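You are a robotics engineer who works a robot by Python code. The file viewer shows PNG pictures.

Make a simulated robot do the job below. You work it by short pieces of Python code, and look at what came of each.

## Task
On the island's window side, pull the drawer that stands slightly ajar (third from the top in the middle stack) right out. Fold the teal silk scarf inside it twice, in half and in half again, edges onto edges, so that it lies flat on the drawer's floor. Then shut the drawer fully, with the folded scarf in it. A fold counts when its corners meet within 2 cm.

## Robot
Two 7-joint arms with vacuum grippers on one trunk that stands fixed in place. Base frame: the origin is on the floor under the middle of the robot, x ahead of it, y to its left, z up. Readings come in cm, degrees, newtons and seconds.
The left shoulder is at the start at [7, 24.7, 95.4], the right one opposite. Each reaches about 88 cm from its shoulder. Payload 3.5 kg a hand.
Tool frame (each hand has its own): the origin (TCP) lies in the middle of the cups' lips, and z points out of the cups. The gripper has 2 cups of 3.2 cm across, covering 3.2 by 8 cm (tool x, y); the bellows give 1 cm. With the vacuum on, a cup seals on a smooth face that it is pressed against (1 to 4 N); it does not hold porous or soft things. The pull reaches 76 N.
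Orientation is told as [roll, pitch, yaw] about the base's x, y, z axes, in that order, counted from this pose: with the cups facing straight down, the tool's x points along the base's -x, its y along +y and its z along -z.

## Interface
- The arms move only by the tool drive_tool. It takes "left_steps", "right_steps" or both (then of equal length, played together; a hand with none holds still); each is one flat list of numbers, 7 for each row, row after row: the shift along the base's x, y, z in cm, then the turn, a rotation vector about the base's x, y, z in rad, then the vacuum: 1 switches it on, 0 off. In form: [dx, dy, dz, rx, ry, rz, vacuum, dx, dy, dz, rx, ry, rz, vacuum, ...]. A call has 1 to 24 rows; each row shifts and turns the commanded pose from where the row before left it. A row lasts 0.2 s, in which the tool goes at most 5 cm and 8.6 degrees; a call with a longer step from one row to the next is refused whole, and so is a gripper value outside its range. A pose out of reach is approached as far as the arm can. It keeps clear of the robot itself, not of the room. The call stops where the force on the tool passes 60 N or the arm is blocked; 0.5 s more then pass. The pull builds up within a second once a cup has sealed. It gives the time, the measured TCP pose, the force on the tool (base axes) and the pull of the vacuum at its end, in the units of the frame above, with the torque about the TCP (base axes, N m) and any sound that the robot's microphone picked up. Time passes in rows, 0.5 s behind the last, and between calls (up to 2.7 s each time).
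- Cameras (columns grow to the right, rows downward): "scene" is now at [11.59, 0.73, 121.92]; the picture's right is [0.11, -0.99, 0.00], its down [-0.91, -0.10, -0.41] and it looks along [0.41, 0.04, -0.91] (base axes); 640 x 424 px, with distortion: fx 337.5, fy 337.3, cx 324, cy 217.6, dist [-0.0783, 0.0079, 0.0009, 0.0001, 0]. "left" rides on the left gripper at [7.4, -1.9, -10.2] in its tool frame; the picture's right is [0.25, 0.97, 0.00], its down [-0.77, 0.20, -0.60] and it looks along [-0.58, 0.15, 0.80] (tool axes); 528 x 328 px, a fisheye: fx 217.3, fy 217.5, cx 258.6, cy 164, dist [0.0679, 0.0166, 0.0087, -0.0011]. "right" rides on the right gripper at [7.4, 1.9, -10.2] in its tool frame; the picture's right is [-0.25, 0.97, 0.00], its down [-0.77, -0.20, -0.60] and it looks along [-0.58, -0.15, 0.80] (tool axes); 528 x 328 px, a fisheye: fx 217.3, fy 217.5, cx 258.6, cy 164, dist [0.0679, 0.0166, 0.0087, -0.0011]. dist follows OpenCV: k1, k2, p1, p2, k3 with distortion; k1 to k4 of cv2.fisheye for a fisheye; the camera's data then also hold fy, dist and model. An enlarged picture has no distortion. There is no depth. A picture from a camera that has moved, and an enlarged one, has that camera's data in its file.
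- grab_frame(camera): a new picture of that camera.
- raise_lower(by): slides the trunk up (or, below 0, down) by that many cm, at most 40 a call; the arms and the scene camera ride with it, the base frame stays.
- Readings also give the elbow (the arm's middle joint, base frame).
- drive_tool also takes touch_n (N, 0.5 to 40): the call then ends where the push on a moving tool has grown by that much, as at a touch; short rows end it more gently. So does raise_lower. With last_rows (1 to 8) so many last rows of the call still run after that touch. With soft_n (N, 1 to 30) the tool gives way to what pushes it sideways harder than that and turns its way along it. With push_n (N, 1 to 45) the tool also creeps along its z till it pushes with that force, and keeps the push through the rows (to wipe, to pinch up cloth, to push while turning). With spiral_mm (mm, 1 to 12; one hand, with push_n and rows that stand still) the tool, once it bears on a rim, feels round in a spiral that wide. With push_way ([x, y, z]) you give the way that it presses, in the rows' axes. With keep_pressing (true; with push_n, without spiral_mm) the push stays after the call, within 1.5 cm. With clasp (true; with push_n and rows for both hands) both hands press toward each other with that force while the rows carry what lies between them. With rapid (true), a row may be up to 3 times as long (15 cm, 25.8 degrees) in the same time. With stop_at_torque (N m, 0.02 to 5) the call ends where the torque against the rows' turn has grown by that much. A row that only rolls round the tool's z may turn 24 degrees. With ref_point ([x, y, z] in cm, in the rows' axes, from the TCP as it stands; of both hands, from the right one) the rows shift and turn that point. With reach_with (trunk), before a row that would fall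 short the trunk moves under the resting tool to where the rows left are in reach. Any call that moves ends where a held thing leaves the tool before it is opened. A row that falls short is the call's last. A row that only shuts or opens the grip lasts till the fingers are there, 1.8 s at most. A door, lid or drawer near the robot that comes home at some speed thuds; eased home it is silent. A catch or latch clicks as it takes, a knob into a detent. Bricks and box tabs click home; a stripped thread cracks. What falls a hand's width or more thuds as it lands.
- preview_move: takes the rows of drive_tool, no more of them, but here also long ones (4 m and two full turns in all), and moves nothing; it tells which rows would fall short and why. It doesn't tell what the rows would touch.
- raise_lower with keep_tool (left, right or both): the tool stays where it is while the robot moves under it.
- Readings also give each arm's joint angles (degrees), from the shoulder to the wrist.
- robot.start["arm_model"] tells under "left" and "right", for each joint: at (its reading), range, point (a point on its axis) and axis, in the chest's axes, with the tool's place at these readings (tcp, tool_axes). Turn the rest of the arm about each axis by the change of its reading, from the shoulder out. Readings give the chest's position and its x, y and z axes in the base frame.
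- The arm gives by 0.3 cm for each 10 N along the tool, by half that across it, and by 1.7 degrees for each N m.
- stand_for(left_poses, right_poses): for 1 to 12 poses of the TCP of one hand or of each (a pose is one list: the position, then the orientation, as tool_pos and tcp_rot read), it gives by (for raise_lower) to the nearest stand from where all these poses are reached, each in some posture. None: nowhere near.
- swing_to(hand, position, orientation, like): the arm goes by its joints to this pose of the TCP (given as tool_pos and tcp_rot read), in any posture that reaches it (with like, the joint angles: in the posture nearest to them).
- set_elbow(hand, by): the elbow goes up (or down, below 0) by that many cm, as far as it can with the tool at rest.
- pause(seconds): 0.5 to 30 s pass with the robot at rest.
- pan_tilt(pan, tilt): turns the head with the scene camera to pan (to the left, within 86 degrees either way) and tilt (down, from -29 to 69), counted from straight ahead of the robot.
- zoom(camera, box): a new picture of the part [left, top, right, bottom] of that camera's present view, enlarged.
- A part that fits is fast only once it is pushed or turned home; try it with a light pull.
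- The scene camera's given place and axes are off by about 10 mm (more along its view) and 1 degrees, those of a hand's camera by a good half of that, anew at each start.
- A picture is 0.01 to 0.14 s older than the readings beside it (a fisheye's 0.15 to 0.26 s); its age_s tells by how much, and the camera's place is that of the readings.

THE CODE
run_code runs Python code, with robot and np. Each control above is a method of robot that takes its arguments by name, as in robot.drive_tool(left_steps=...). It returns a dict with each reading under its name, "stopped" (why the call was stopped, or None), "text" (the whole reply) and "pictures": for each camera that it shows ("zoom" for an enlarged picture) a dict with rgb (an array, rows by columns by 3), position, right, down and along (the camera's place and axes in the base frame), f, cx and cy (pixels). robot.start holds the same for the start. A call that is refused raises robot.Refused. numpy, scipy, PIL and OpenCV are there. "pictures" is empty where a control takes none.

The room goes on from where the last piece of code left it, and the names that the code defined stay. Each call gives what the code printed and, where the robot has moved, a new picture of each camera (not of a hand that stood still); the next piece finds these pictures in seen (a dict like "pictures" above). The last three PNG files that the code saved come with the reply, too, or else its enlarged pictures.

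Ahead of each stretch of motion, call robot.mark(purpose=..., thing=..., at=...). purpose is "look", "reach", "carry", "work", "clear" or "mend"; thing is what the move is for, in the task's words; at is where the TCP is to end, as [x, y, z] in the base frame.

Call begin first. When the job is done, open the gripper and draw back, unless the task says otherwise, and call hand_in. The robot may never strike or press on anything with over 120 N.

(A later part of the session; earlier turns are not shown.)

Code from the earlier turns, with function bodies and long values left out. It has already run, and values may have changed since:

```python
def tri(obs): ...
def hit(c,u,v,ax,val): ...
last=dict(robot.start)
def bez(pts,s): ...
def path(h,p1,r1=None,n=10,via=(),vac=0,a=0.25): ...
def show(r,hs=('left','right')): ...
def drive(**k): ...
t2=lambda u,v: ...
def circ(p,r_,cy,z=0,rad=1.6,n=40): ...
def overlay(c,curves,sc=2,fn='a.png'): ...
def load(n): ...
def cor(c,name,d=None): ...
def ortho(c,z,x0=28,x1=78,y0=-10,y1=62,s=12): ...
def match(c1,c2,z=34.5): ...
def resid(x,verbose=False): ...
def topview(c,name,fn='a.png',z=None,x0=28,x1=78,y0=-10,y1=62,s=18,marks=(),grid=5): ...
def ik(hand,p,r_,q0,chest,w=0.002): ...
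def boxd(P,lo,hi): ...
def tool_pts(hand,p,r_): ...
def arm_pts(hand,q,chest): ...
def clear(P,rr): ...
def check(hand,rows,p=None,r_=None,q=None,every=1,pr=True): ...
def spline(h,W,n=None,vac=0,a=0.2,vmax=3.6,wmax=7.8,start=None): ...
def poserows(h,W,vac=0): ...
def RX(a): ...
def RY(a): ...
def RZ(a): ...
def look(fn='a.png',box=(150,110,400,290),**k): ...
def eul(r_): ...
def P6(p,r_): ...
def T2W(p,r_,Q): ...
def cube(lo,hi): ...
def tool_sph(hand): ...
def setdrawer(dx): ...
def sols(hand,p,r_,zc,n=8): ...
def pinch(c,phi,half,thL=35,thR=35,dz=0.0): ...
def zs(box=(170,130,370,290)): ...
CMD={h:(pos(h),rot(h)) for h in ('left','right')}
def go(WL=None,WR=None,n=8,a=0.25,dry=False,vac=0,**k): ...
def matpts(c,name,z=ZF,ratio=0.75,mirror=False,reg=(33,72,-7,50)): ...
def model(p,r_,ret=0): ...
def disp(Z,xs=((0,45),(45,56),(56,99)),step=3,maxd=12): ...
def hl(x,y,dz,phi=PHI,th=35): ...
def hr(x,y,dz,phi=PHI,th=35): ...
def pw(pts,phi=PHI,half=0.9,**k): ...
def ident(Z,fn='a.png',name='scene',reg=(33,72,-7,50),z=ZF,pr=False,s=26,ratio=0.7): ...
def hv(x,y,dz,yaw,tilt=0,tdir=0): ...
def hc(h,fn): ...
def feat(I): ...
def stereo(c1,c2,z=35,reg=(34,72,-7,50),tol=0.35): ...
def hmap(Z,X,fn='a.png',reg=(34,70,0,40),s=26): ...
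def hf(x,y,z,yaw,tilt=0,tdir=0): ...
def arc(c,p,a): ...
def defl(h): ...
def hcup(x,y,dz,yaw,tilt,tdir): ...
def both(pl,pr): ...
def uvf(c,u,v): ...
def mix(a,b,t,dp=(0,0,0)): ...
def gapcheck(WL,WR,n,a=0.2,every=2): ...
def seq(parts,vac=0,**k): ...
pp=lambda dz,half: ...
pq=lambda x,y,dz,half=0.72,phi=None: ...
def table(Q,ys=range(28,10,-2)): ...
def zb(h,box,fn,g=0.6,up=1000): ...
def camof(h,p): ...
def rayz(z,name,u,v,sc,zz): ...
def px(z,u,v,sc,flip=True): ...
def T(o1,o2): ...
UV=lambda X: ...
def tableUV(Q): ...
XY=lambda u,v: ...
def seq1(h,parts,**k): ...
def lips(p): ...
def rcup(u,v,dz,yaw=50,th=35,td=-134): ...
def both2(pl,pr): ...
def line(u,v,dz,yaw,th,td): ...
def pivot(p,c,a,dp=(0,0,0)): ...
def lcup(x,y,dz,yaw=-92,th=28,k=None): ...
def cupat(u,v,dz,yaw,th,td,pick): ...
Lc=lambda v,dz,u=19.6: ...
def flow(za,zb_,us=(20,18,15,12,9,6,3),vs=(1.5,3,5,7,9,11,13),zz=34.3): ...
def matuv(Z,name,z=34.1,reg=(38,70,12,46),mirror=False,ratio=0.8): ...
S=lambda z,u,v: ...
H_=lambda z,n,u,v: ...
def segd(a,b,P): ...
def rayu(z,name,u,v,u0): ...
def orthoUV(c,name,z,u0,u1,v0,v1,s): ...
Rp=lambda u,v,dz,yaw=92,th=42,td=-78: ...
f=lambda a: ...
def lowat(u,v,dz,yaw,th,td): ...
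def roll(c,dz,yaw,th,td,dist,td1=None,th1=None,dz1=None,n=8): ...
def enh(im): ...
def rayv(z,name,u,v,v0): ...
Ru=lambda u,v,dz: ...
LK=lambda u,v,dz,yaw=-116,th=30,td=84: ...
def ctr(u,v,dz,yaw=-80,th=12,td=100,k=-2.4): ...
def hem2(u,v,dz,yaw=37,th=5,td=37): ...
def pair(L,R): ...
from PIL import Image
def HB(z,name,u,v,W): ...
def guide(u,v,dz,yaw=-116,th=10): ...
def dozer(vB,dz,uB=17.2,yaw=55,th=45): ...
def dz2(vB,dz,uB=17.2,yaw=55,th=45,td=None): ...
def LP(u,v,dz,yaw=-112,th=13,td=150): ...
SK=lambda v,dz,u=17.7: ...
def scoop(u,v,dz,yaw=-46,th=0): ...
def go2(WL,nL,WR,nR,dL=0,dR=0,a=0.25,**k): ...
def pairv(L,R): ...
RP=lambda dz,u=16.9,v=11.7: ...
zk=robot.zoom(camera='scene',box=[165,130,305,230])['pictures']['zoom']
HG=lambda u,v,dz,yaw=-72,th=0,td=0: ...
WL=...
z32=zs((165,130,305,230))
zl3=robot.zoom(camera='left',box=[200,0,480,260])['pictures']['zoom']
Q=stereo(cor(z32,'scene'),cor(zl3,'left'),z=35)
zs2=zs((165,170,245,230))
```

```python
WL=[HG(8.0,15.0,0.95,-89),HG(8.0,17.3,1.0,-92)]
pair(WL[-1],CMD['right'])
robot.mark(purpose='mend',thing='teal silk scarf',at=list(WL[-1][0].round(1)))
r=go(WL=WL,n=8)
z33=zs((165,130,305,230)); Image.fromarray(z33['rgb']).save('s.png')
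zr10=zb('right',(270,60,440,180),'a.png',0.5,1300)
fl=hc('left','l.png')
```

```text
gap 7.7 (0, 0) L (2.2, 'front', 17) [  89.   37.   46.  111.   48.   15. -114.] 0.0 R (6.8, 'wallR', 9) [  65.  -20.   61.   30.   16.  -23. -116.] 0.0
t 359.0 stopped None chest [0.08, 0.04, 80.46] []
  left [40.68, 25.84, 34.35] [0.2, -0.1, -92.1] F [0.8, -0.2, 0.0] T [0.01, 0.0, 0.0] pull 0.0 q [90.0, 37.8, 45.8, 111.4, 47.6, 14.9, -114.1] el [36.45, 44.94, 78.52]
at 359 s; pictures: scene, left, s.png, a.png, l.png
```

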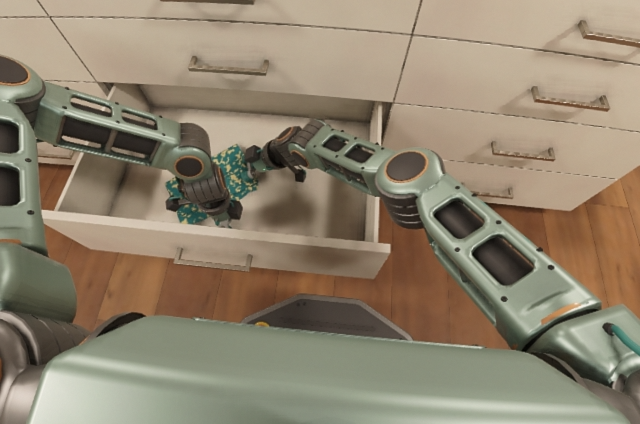

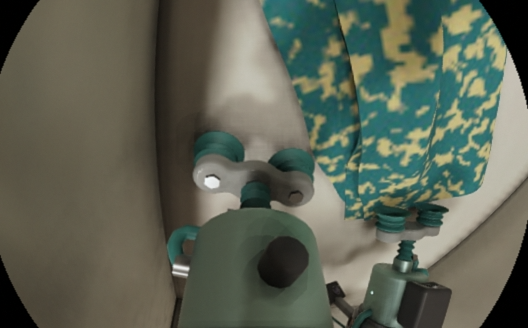

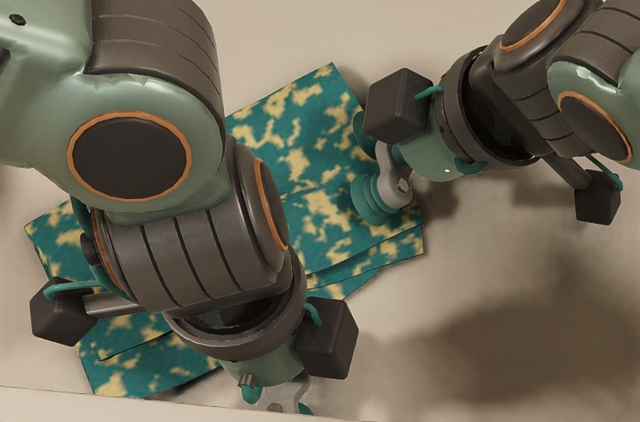

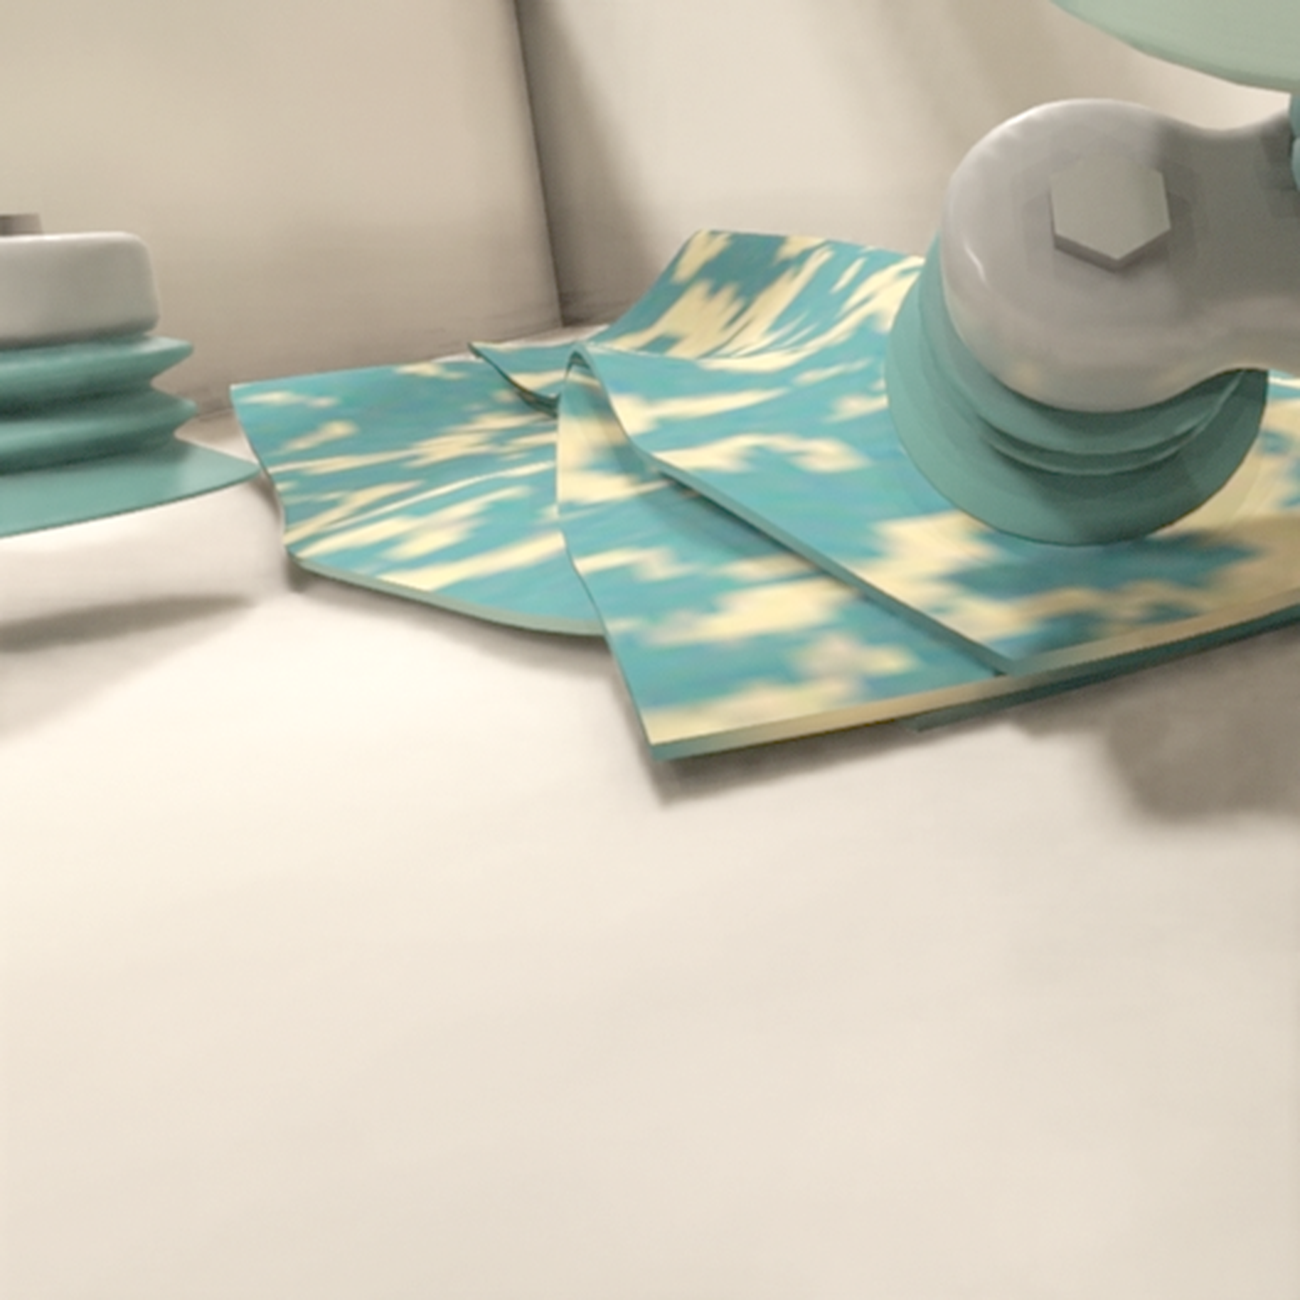

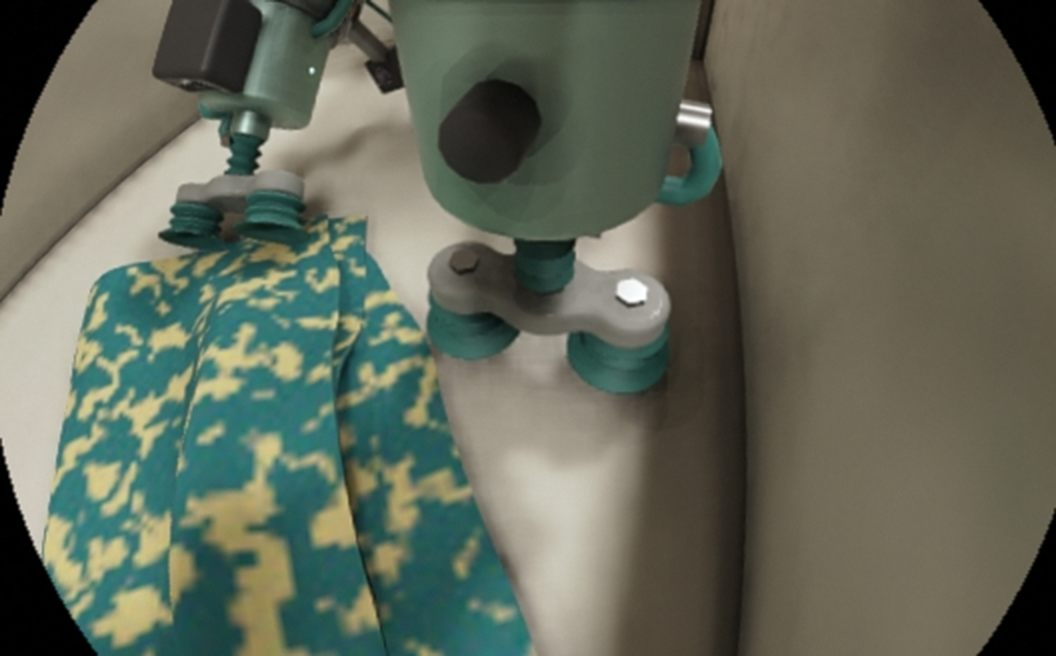

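```python
RG=lambda u,v,dz,yaw=-116,th=0,td=0: ctr(u,v,dz,yaw,th,td,k=2.4)
WL=[HG(8.0,16.6,2.8,-95),RG(7.3,12,4.6,-106),RG(6.6,6.0,4.4,-115)]
gapcheck(WL,[CMD['right']],9,a=0.25)
robot.mark(purpose='mend',thing='teal silk scarf',at=list(WL[-1][0].round(1)))
r=go(WL=WL,n=9)
z34=zs((165,130,305,230)); Image.fromarray(z34['rgb']).save('s.png')
zr12=zb('right',(330,125,400,185),'a.png',0.5,1200)
fl=hc('left','l.png')
```

```text
2 [41.4 26.4 36.1] [56.  24.4 34.4] gap 7.6 (3.0, 'front', 12) (6.7, 'wallR', 9) err 0.0 0.0
4 [43.5 29.4 37.8] [56.  24.4 34.4] gap 7.5 (5.1, 'front', 12) (6.7, 'wallR', 9) err 0.0 0.0
6 [45.9 32.6 38. ] [56.  24.4 34.4] gap 8.0 (7.7, 'front', 12) (6.7, 'wallR', 9) err 0.0 0.0
8 [48.  35.3 37.8] [56.  24.4 34.4] gap 9.2 (9.9, 'front', 12) (6.7, 'wallR', 9) err 0.0 0.0
9 [48.3 35.6 37.8] [56.  24.4 34.4] gap 9.4 (10.2, 'front', 11) (6.7, 'wallR', 9) err 0.0 0.0
every row is in reach
t 361.1 stopped None chest [0.08, 0.05, 80.51] []
  left [48.19, 35.39, 37.71] [0.0, -0.3, -114.8] F [0.6, 0.1, -0.2] T [0.03, 0.01, 0.01] pull 0.0 q [98.2, 44.2, 41.2, 98.2, 46.5, -0.5, -153.3] el [33.92, 48.1, 82.06]
at 361 s; pictures: scene, left, s.png, a.png, l.png
```

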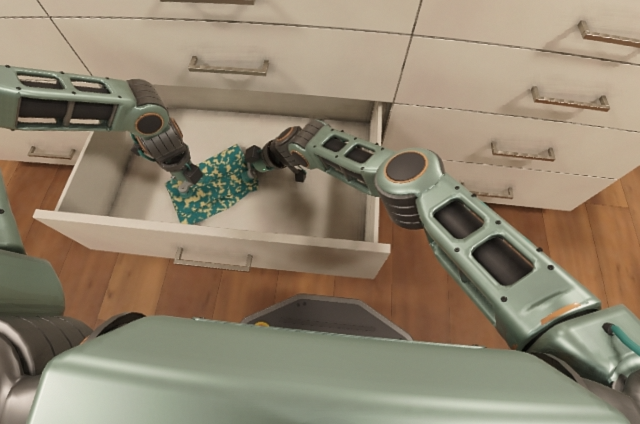

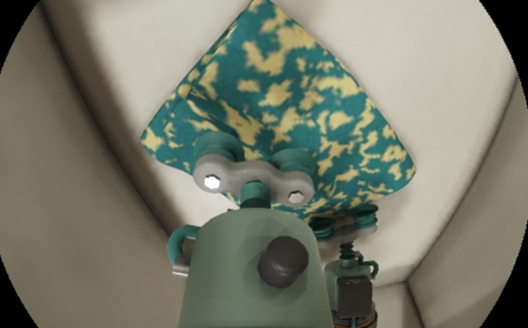

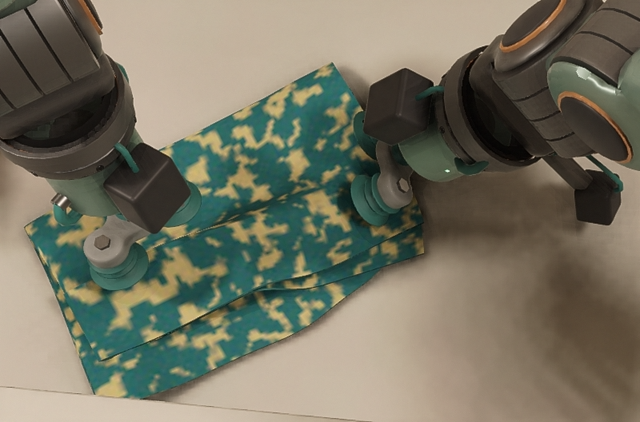

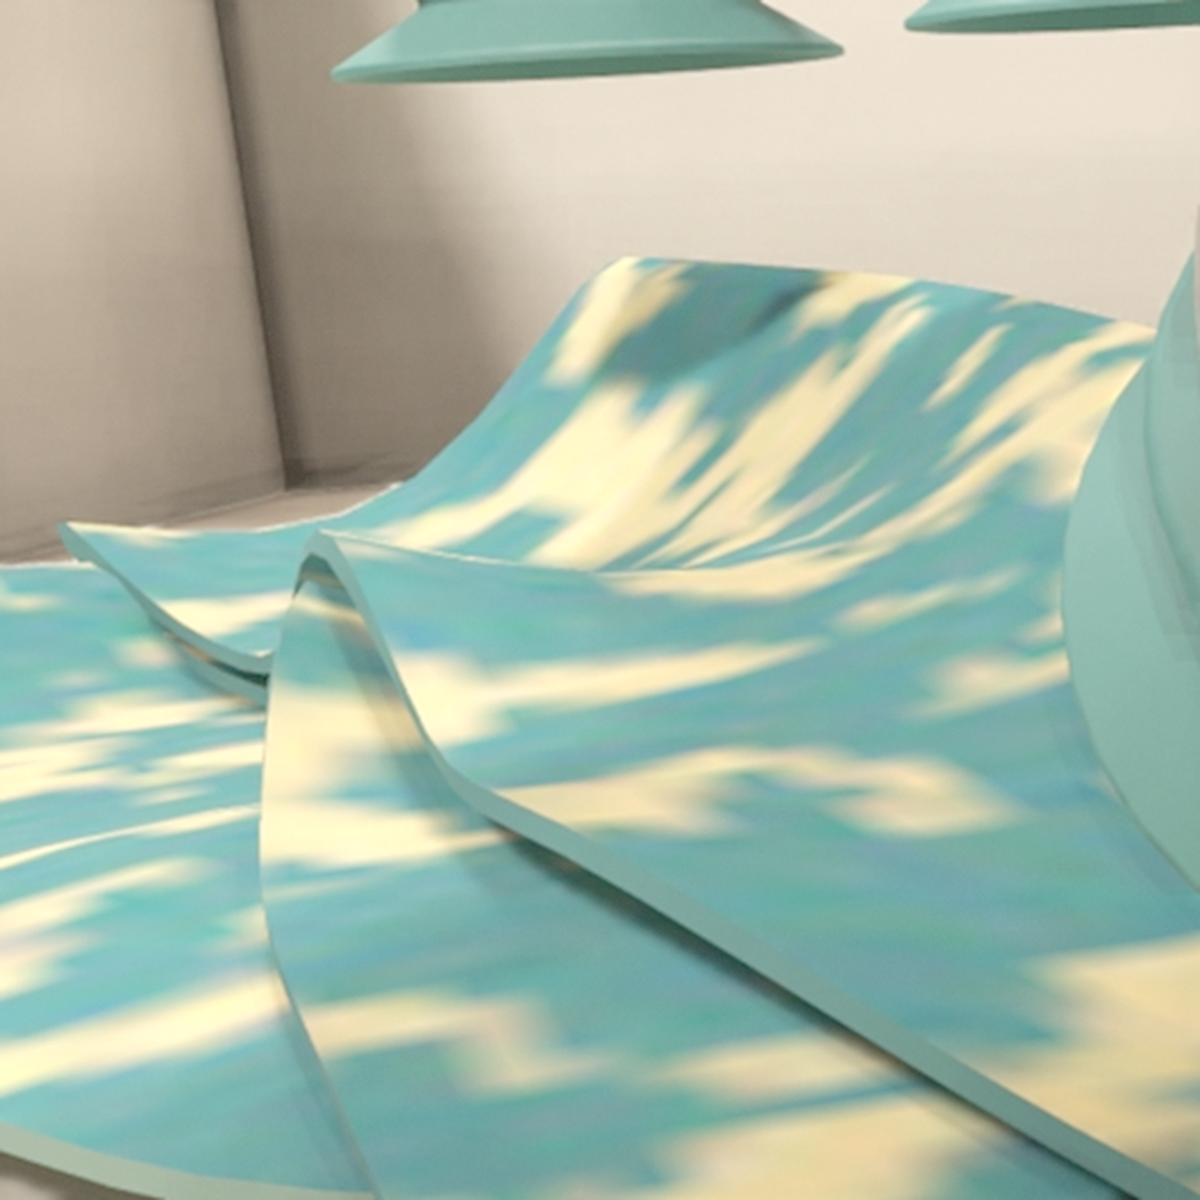

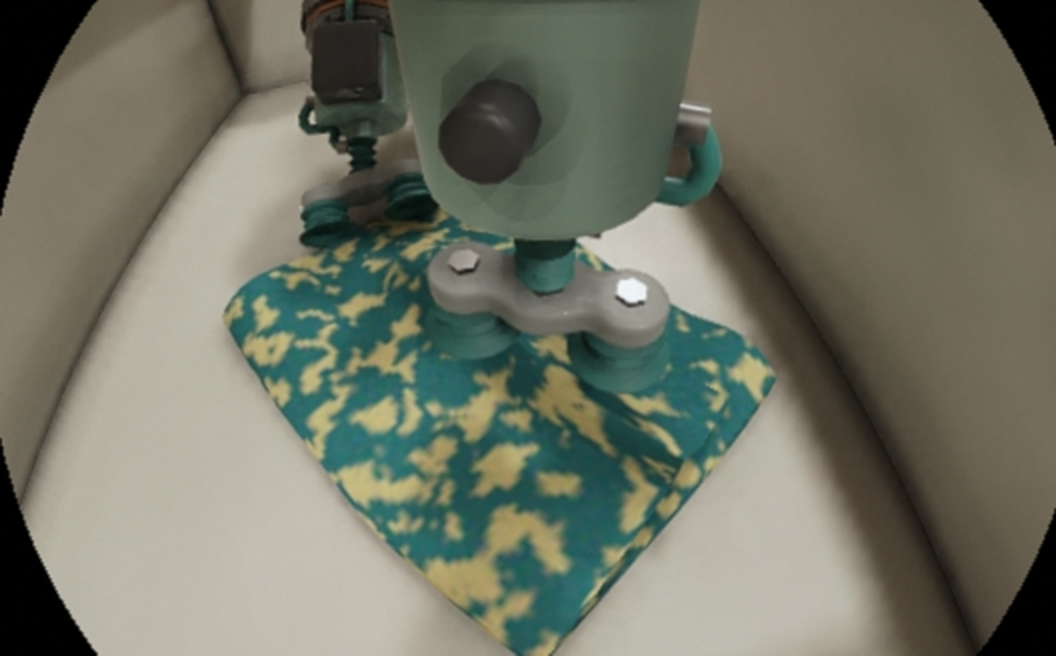

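```python
zl3=robot.zoom(camera='left',box=[130,20,330,200])['pictures']['zoom']; Image.fromarray(zl3['rgb'][::-1,::-1]).resize((1056,1056),Image.LANCZOS).save('l.png')
zl4=robot.zoom(camera='left',box=[130,0,420,250])['pictures']['zoom']
Q=np.vstack([stereo(cor(z34,'scene'),cor(z_,'left'),z=zz) for z_ in (zl3,zl4) for zz in (34.3,35.5)]); print(len(Q))
W_=np.array([UV(q) for q in Q]); print('u\\v',' '.join('%4.1f'%v for v in np.arange(2,15,1)))
for u0 in range(16,-3,-2):
    print('%3d'%u0,' '.join(('%4.1f'%np.median(W_[m,2]) if m.sum()>1 else '   .') for m in [(abs(W_[:,0]-u0)<1)&(abs(W_[:,1]-v0)<.5) for v0 in np.arange(2,15,1)]))
zs2=zs((165,170,245,230)); Image.fromarray(zs2['rgb']).resize((1280,848),Image.LANCZOS).save('s.png')
```

```text
1951
u\v  2.0  3.0  4.0  5.0  6.0  7.0  8.0  9.0 10.0 11.0 12.0 13.0 14.0
 16  1.2  1.2  1.2  0.8  0.7  0.8  0.8  1.2    .    .    .    .    .
 14  0.9  0.9  0.8  0.6  0.6  0.8  1.2  1.3  1.2  1.1  1.0    .    .
 12  0.7  0.7  0.6  0.6  0.6    .    .    .    .    .    .    .    .
 10  0.6  0.6  0.6  0.5  0.6    .    .    .    .    .    .    .    .
  8    .    .    .  0.5    .    .    .    .    .    .    .    .    .
  6    .    .    .    .    .    .    .    .    .    .    .    .    .
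  4    .    .    .    .    .    .    .    .    .    .    .    .    .
  2  1.5    .    .    .    .    .    .    .    .    .    .    .  0.5
  0  1.2  1.2  1.1    .    .    .    .  1.0  1.1  1.0  1.1  0.8  0.9
 -2  0.3  1.5  0.1  0.1  0.9  0.2  0.4  0.5  0.9  1.1  1.1    .    .
at 361 s; pictures: l.png, s.png
```

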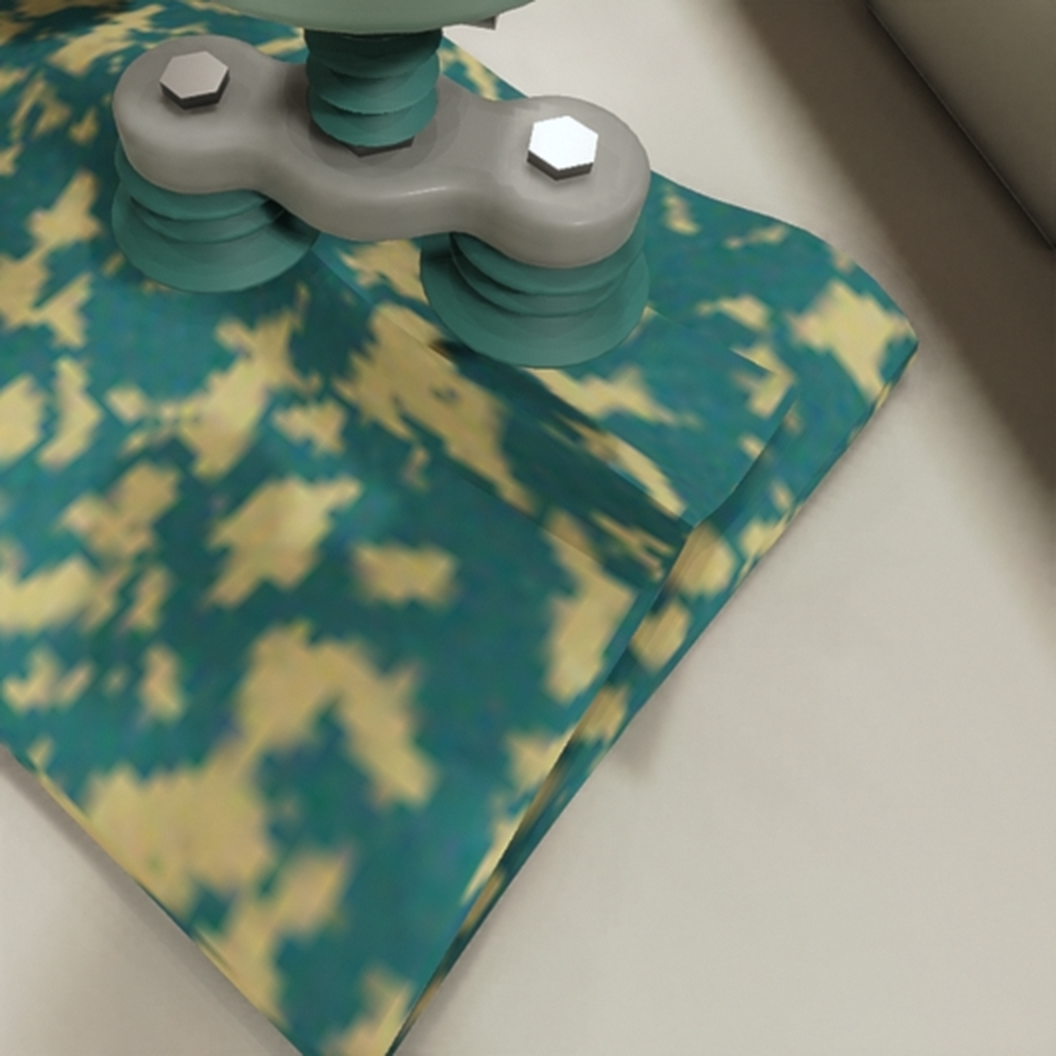

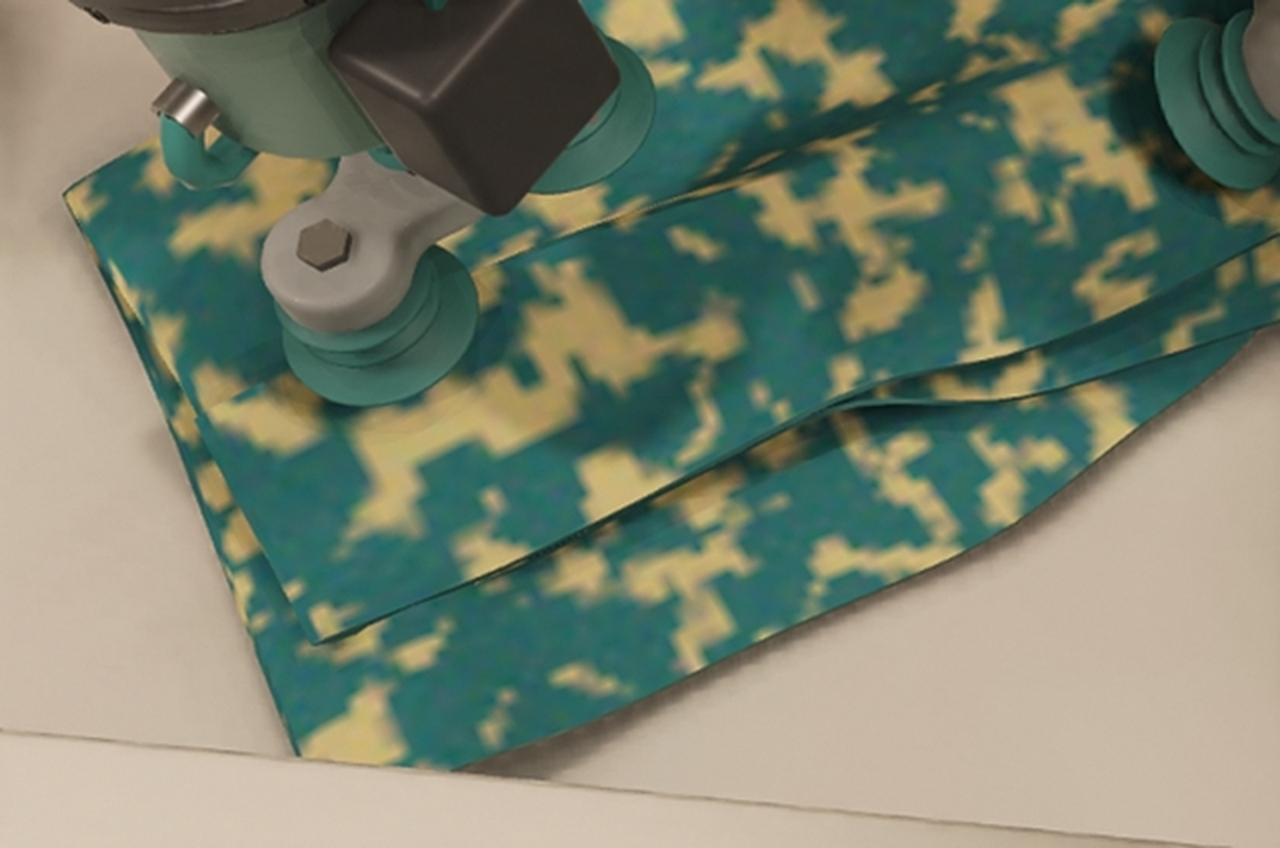

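```python
def SS(z,u,v,W): sc=W/z['rgb'].shape[1]; return (cor(z,'scene'),(u+.5)/sc-.5,(v+.5)/sc-.5)
for nm,obs in dict(
  Kup=[HB(zl3,'left',795,382,1056),SS(zs2,316,642,1280),HB(zr12,'right',63,523,1200)],
  ridgeEnd=[HB(zl3,'left',692,523,1056),SS(zs2,205,415,1280),HB(zr12,'right',618,260,1200)],
  Klow=[HB(zl3,'left',917,345,1056),HB(zr10,'right',231,385,1300)]).items():
    X,e=tri(obs); print(nm,np.round(UV(X),1),np.round(e,2))
for u,v,zz in [(480,270,36),(620,218,35.8),(740,182,35.4),(900,105,35)]: print('ridge',np.round(UV(hit(*SS(zs2,u,v,1280),2,zz)),1))
for u,v,zz in [(450,590,34.2),(650,500,34.5),(870,385,35),(1080,330,34.3)]: print('hem',np.round(UV(hit(*SS(zs2,u,v,1280),2,zz)),1))
for u,v in [(460,768),(700,672),(900,582),(1020,520),(1180,395)]: print('low hem',np.round(UV(hit(*SS(zs2,u,v,1280),2,33.7)),1))
```

```text
Kup [-1.8 10.8  1.4] [0.2  0.12 0.13]
ridgeEnd [-1.2  6.8  3. ] [0.15 0.02 0.13]
Klow [-3.3 13.6  0.8] [0.46 0.46]
ridge [3.9 6.9 2.7]
ridge [6.4 7.4 2.5]
ridge [8.5 7.8 2.1]
ridge [11.6  7.9  1.7]
hem [ 0.4 11.   0.9]
hem [ 4.  11.8  1.2]
hem [ 8.2 12.5  1.7]
hem [11.8 13.4  1. ]
low hem [-1.2 13.8  0.4]
low hem [ 3.  14.7  0.4]
low hem [ 6.7 15.4  0.4]
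low hem [ 9.  15.6  0.4]
low hem [12.5 15.3  0.4]
at 361 s; pictures: none, as the robot has not moved
```

```python
C1=lambda u,v,dz,yaw=-116,th=0,td=0: ctr(u,v,dz,yaw,th,td)
WL=[C1(3.6,4.6,3.6),C1(4.0,3.7,2.0),C1(3.9,4.0,1.05),C1(3.2,6.3,0.95)]
gapcheck(WL,[CMD['right']],10,a=0.25)
robot.mark(purpose='mend',thing='teal silk scarf',at=list(WL[-1][0].round(1)))
r=go(WL=WL,n=11)
z35=zs((165,130,305,230)); flow(z34,z35)
zs3=zs((165,170,245,230)); Image.fromarray(zs3['rgb']).resize((1280,848),Image.LANCZOS).save('s.png')
zr13=zb('right',(330,125,400,185),'a.png',0.5,1200)
fl=hc('left','l.png')
```

```text
2 [49.4 36.  37.7] [56.  24.4 34.4] gap 9.5 (9.8, 'h2', 16) (6.7, 'wallR', 9) err 0.0 0.0
4 [51.4 36.6 37.1] [56.  24.4 34.4] gap 9.1 (8.1, 'h2', 16) (6.7, 'wallR', 9) err 0.0 0.0
6 [52.5 37.  35.2] [56.  24.4 34.4] gap 8.8 (7.3, 'h2', 14) (6.7, 'wallR', 9) err 0.0 0.0
8 [51.2 36.4 34.4] [56.  24.4 34.4] gap 8.7 (8.3, 'h2', 14) (6.7, 'wallR', 9) err 0.0 0.0
10 [50.1 35.8 34.4] [56.  24.4 34.4] gap 8.6 (9.1, 'h2', 14) (6.7, 'wallR', 9) err 0.0 0.0
every row is in reach
t 363.6 stopped None chest [-0.01, 0.17, 80.42] []
  left [49.98, 35.82, 34.07] [0.0, -0.2, -115.8] F [-0.2, 0.1, -0.4] T [0.01, 0.02, 0.02] pull 0.1 q [92.9, 40.9, 41.3, 90.2, 43.2, -2.2, -156.5] el [35.45, 46.38, 79.73]
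u\v (1.5, 3, 5, 7, 9, 11, 13)
20  -0.3, 0.1   -0.2, 0.2   -0.1, 0.0   -0.0,-0.0    0.0,-0.0   -0.0, 0.0    0.0, 0.0 
18  -0.3, 0.2   -0.2, 0.3   -0.1, 0.2   -1.1,-0.2?  -0.0,-0.0    0.0, 0.0   -0.0,-0.0 
15  -0.4, 0.2   -0.3, 0.4   -0.2, 0.4   -0.2, 0.3?   0.1,-0.0    0.1,-0.1    0.0, 0.0 
12  -0.5, 0.4?  -0.4, 0.5   -0.3, 0.7   -0.4, 0.5?  -0.1, 0.2    0.0, 0.1    0.1, 0.2?
9   1.7, 2.1?   1.4,-1.4?   0.4, 0.4?  -0.3, 0.8?  -0.1, 0.6   -0.0, 0.4?   0.2, 0.3?
6   0.9, 1.3    9.3, 3.1?  -0.5, 0.9?  -3.6,-0.4?  -0.2, 0.8?   0.0, 0.5   -0.0, 0.2 
3   1.0, 2.4?  -0.4, 1.4?  -0.6, 1.3?   0.0, 1.4?  -0.1, 0.7?  -0.1, 0.5   -0.0, 0.2
at 364 s; pictures: scene, left, s.png, a.png, l.png
```

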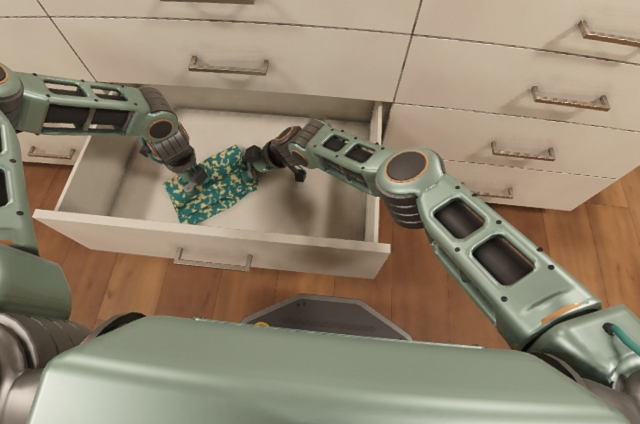

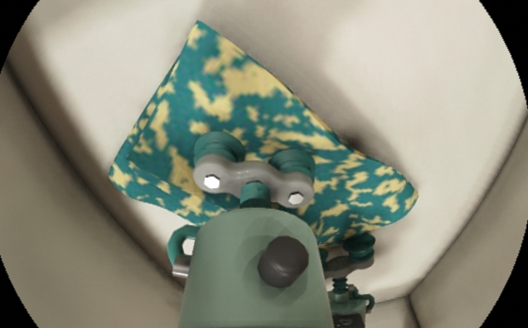

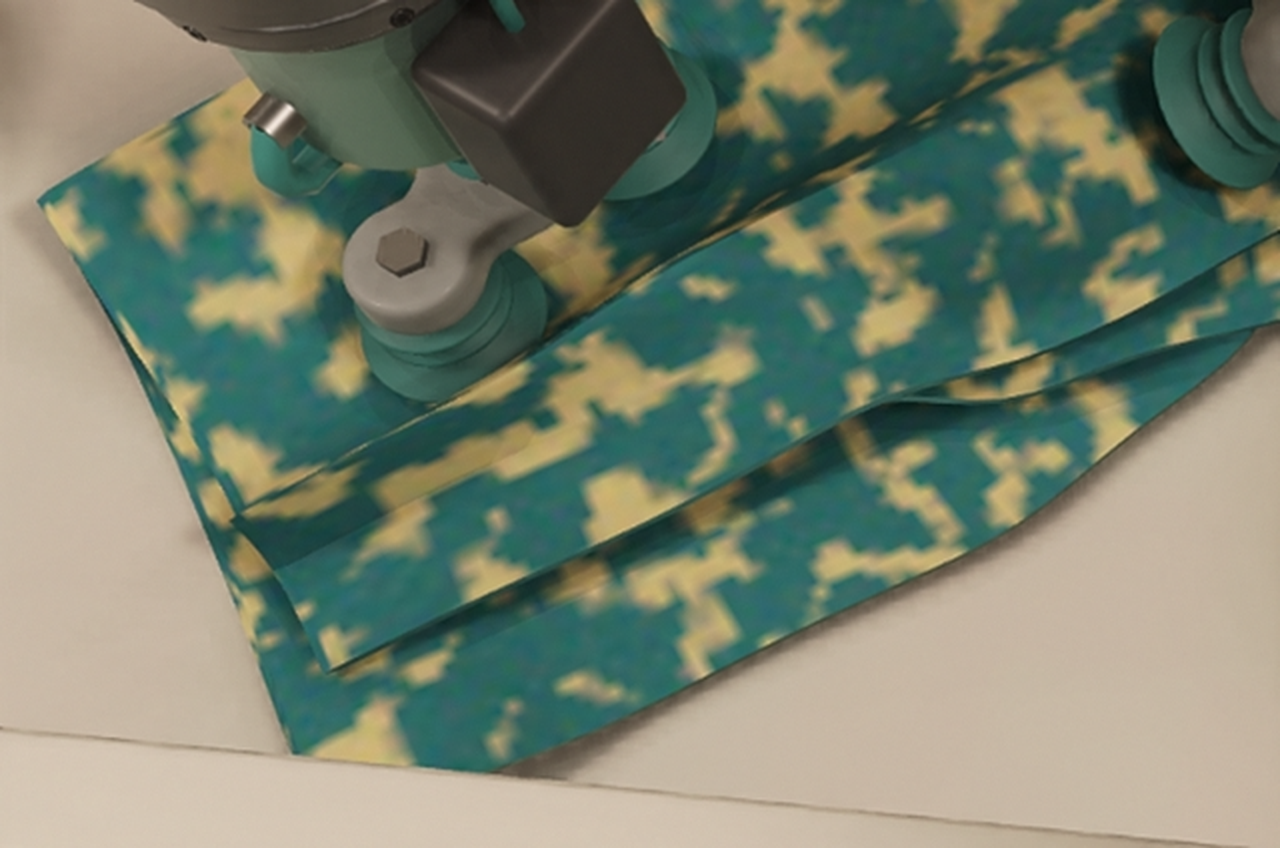

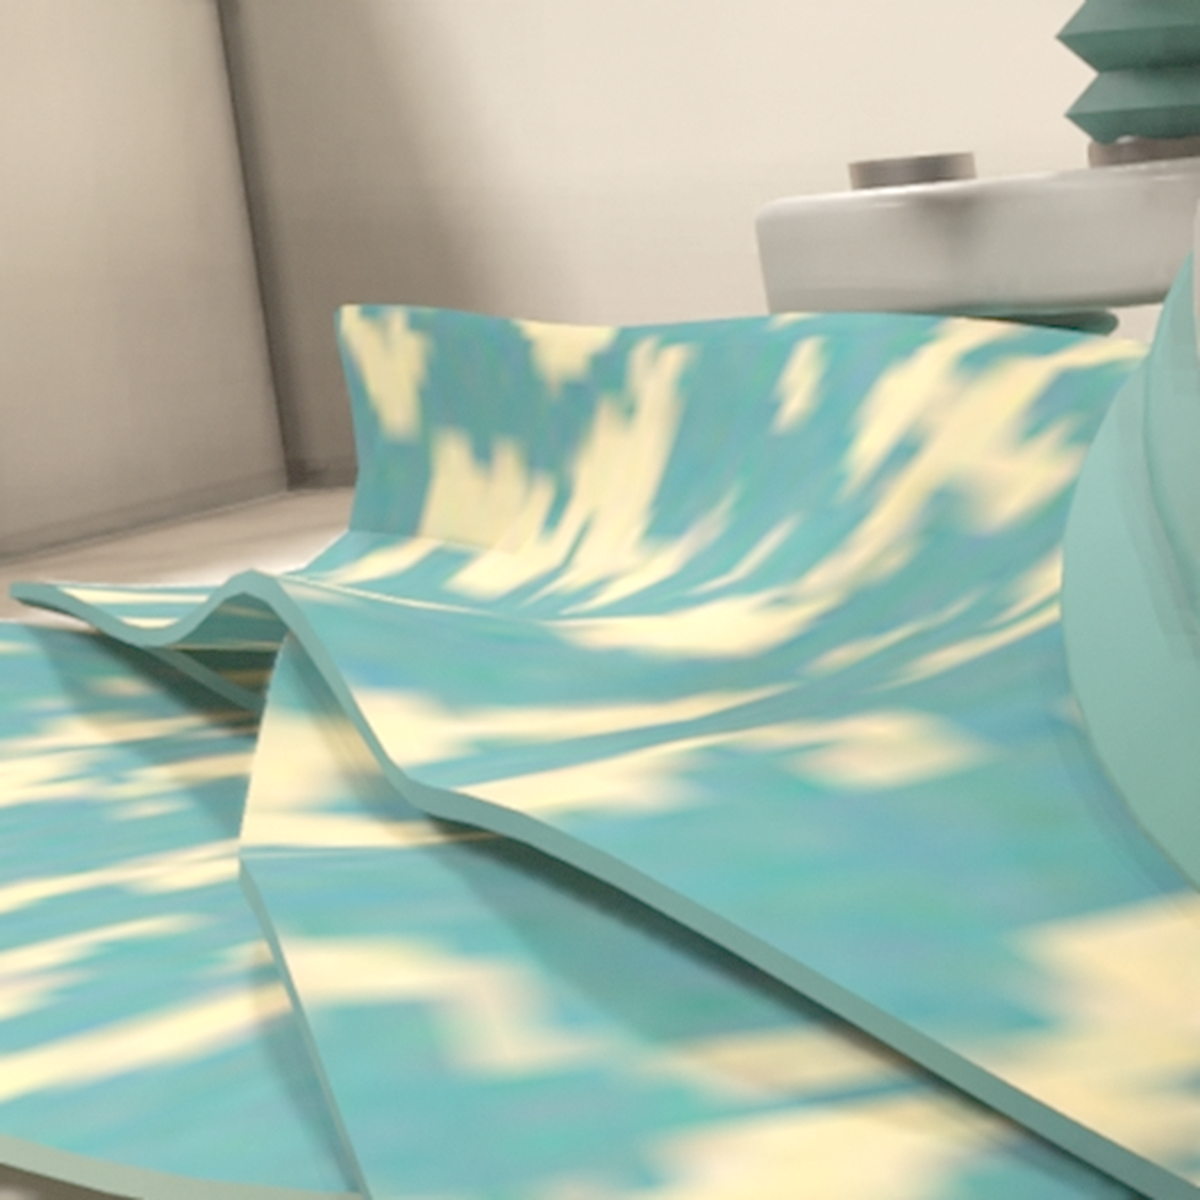

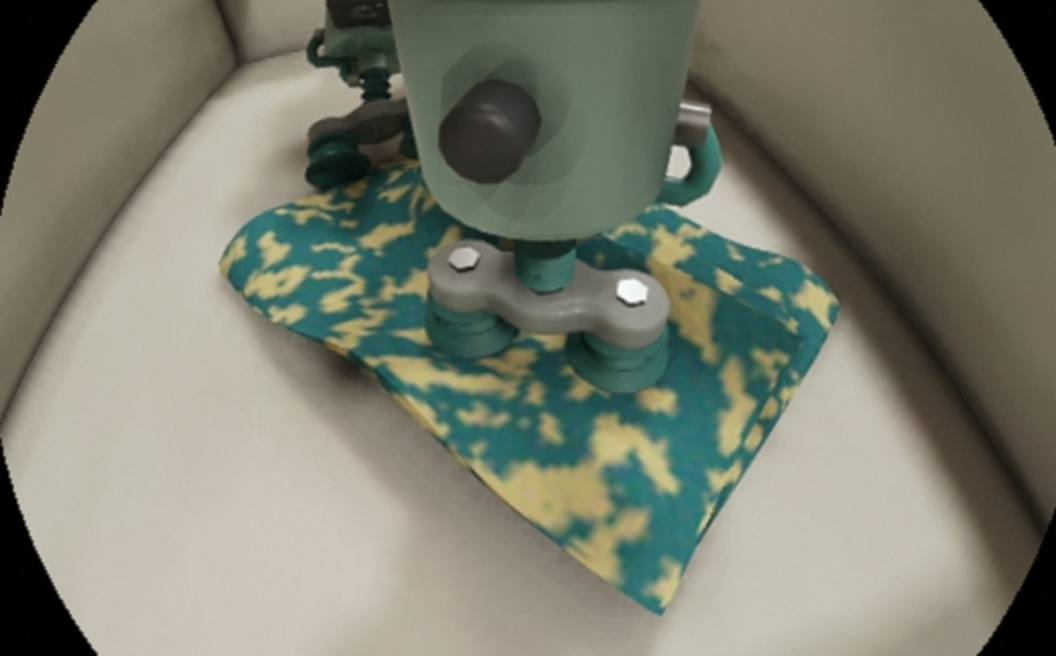

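```python
def lowxy(x,y,dz,yaw,th,td):
    p=hv(0,0,dz,yaw,th,td); l=min(lips(p),key=lambda q:q[2]); return (p[0]+np.r_[np.array([x,y])-l[:2],0],p[1])
ch=np.array(last['chest position'])
def rchk(p,q0=np.array([67,-12,66,55,20,0,-100.])):
    q,e=ik('right',*p,q0,ch); A,a_=tool_pts('right',*p); B,b_=arm_pts('right',q,ch)
    return e,q,min(clear(A,a_),clear(B,b_)),(A[4:,2]-a_[4:]).min()-33.3
for th,td,dy in [(46,-90,8),(46,-90,-8),(52,-90,-20),(58,-90,-40),(58,-90,40),(64,-90,-60),(58,-78,-40),(52,-100,-20)]:
    best=None
    for x in (45,42.5):
        for y in np.arange(22,37,1.):
            p=lowxy(x,y,-0.1,td+180+dy,th,td); e,q,cl,fz=rchk(p)
            if e<0.05 and q[1]>-22 and cl[0]>1.2 and fz>0.4: best=(x,y,np.round(q),cl,round(fz,1))
        print(th,td,dy,best); best=None
```

```text
46 -90 8 (45, np.float64(28.0), array([  67.,  -20.,   60.,   47.,   16.,  -11., -112.]), (5.5, 'front', 9), np.float64(1.0))
46 -90 8 (42.5, np.float64(29.0), array([  67.,  -20.,   60.,   51.,   16.,   -7., -111.]), (4.4, 'front', 10), np.float64(1.0))
46 -90 -8 (45, np.float64(31.0), array([  63.,  -21.,   66.,   51.,   20.,   -3., -100.]), (2.9, 'front', 10), np.float64(1.4))
46 -90 -8 None
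52 -90 -20 (45, np.float64(32.0), array([ 59., -20.,  71.,  49.,  17.,  -5., -95.]), (1.6, 'front', 9), np.float64(1.2))
52 -90 -20 None
58 -90 -40 None
58 -90 -40 None
58 -90 40 None
58 -90 40 None
64 -90 -60 None
64 -90 -60 None
58 -78 -40 (45, np.float64(31.0), array([ 58., -20.,  76.,  42.,  22., -21., -89.]), (2.3, 'front', 9), np.float64(2.3))
58 -78 -40 None
52 -100 -20 None
52 -100 -20 None
at 364 s; pictures: none, as the robot has not moved
```

```python
WL=[C1(3.6,4.8,0.95),C1(3.9,3.7,0.7),C1(3.9,3.6,-0.35)]
WR=[RP(0.4),RP(1.6,16.9,11.9)]
robot.mark(purpose='mend',thing='teal silk scarf',at=list(WL[-1][0].round(1)))
r=go2(WL,8,WR,4,dR=7)
z36=zs((165,130,305,230)); Image.fromarray(z36['rgb']).resize((1280,844),Image.LANCZOS).save('s.png')
zr14=zb('right',(240,50,400,170),'a.png',0.5,1300)
fl=hc('left','l.png')
```

```text
t 366.3 stopped None chest [-0.02, 0.15, 80.41] []
  left [52.4, 37.15, 33.07] [0.0, -0.2, -115.8] F [-1.0, -0.3, 4.7] T [0.01, -0.02, 0.0] pull 0.0 q [90.9, 38.3, 40.5, 82.2, 41.2, -6.8, -159.1] el [36.04, 45.31, 78.57]
  right [55.7, 24.14, 36.36] [-9.4, -45.5, 97.9] F [0.6, 0.5, 0.0] T [0.0, -0.01, -0.04] pull 0.0 q [69.5, -15.5, 63.1, 41.2, 17.1, -17.7, -114.0] el [37.82, -12.45, 67.6]
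at 366 s; pictures: scene, right, left, s.png, a.png, l.png
```

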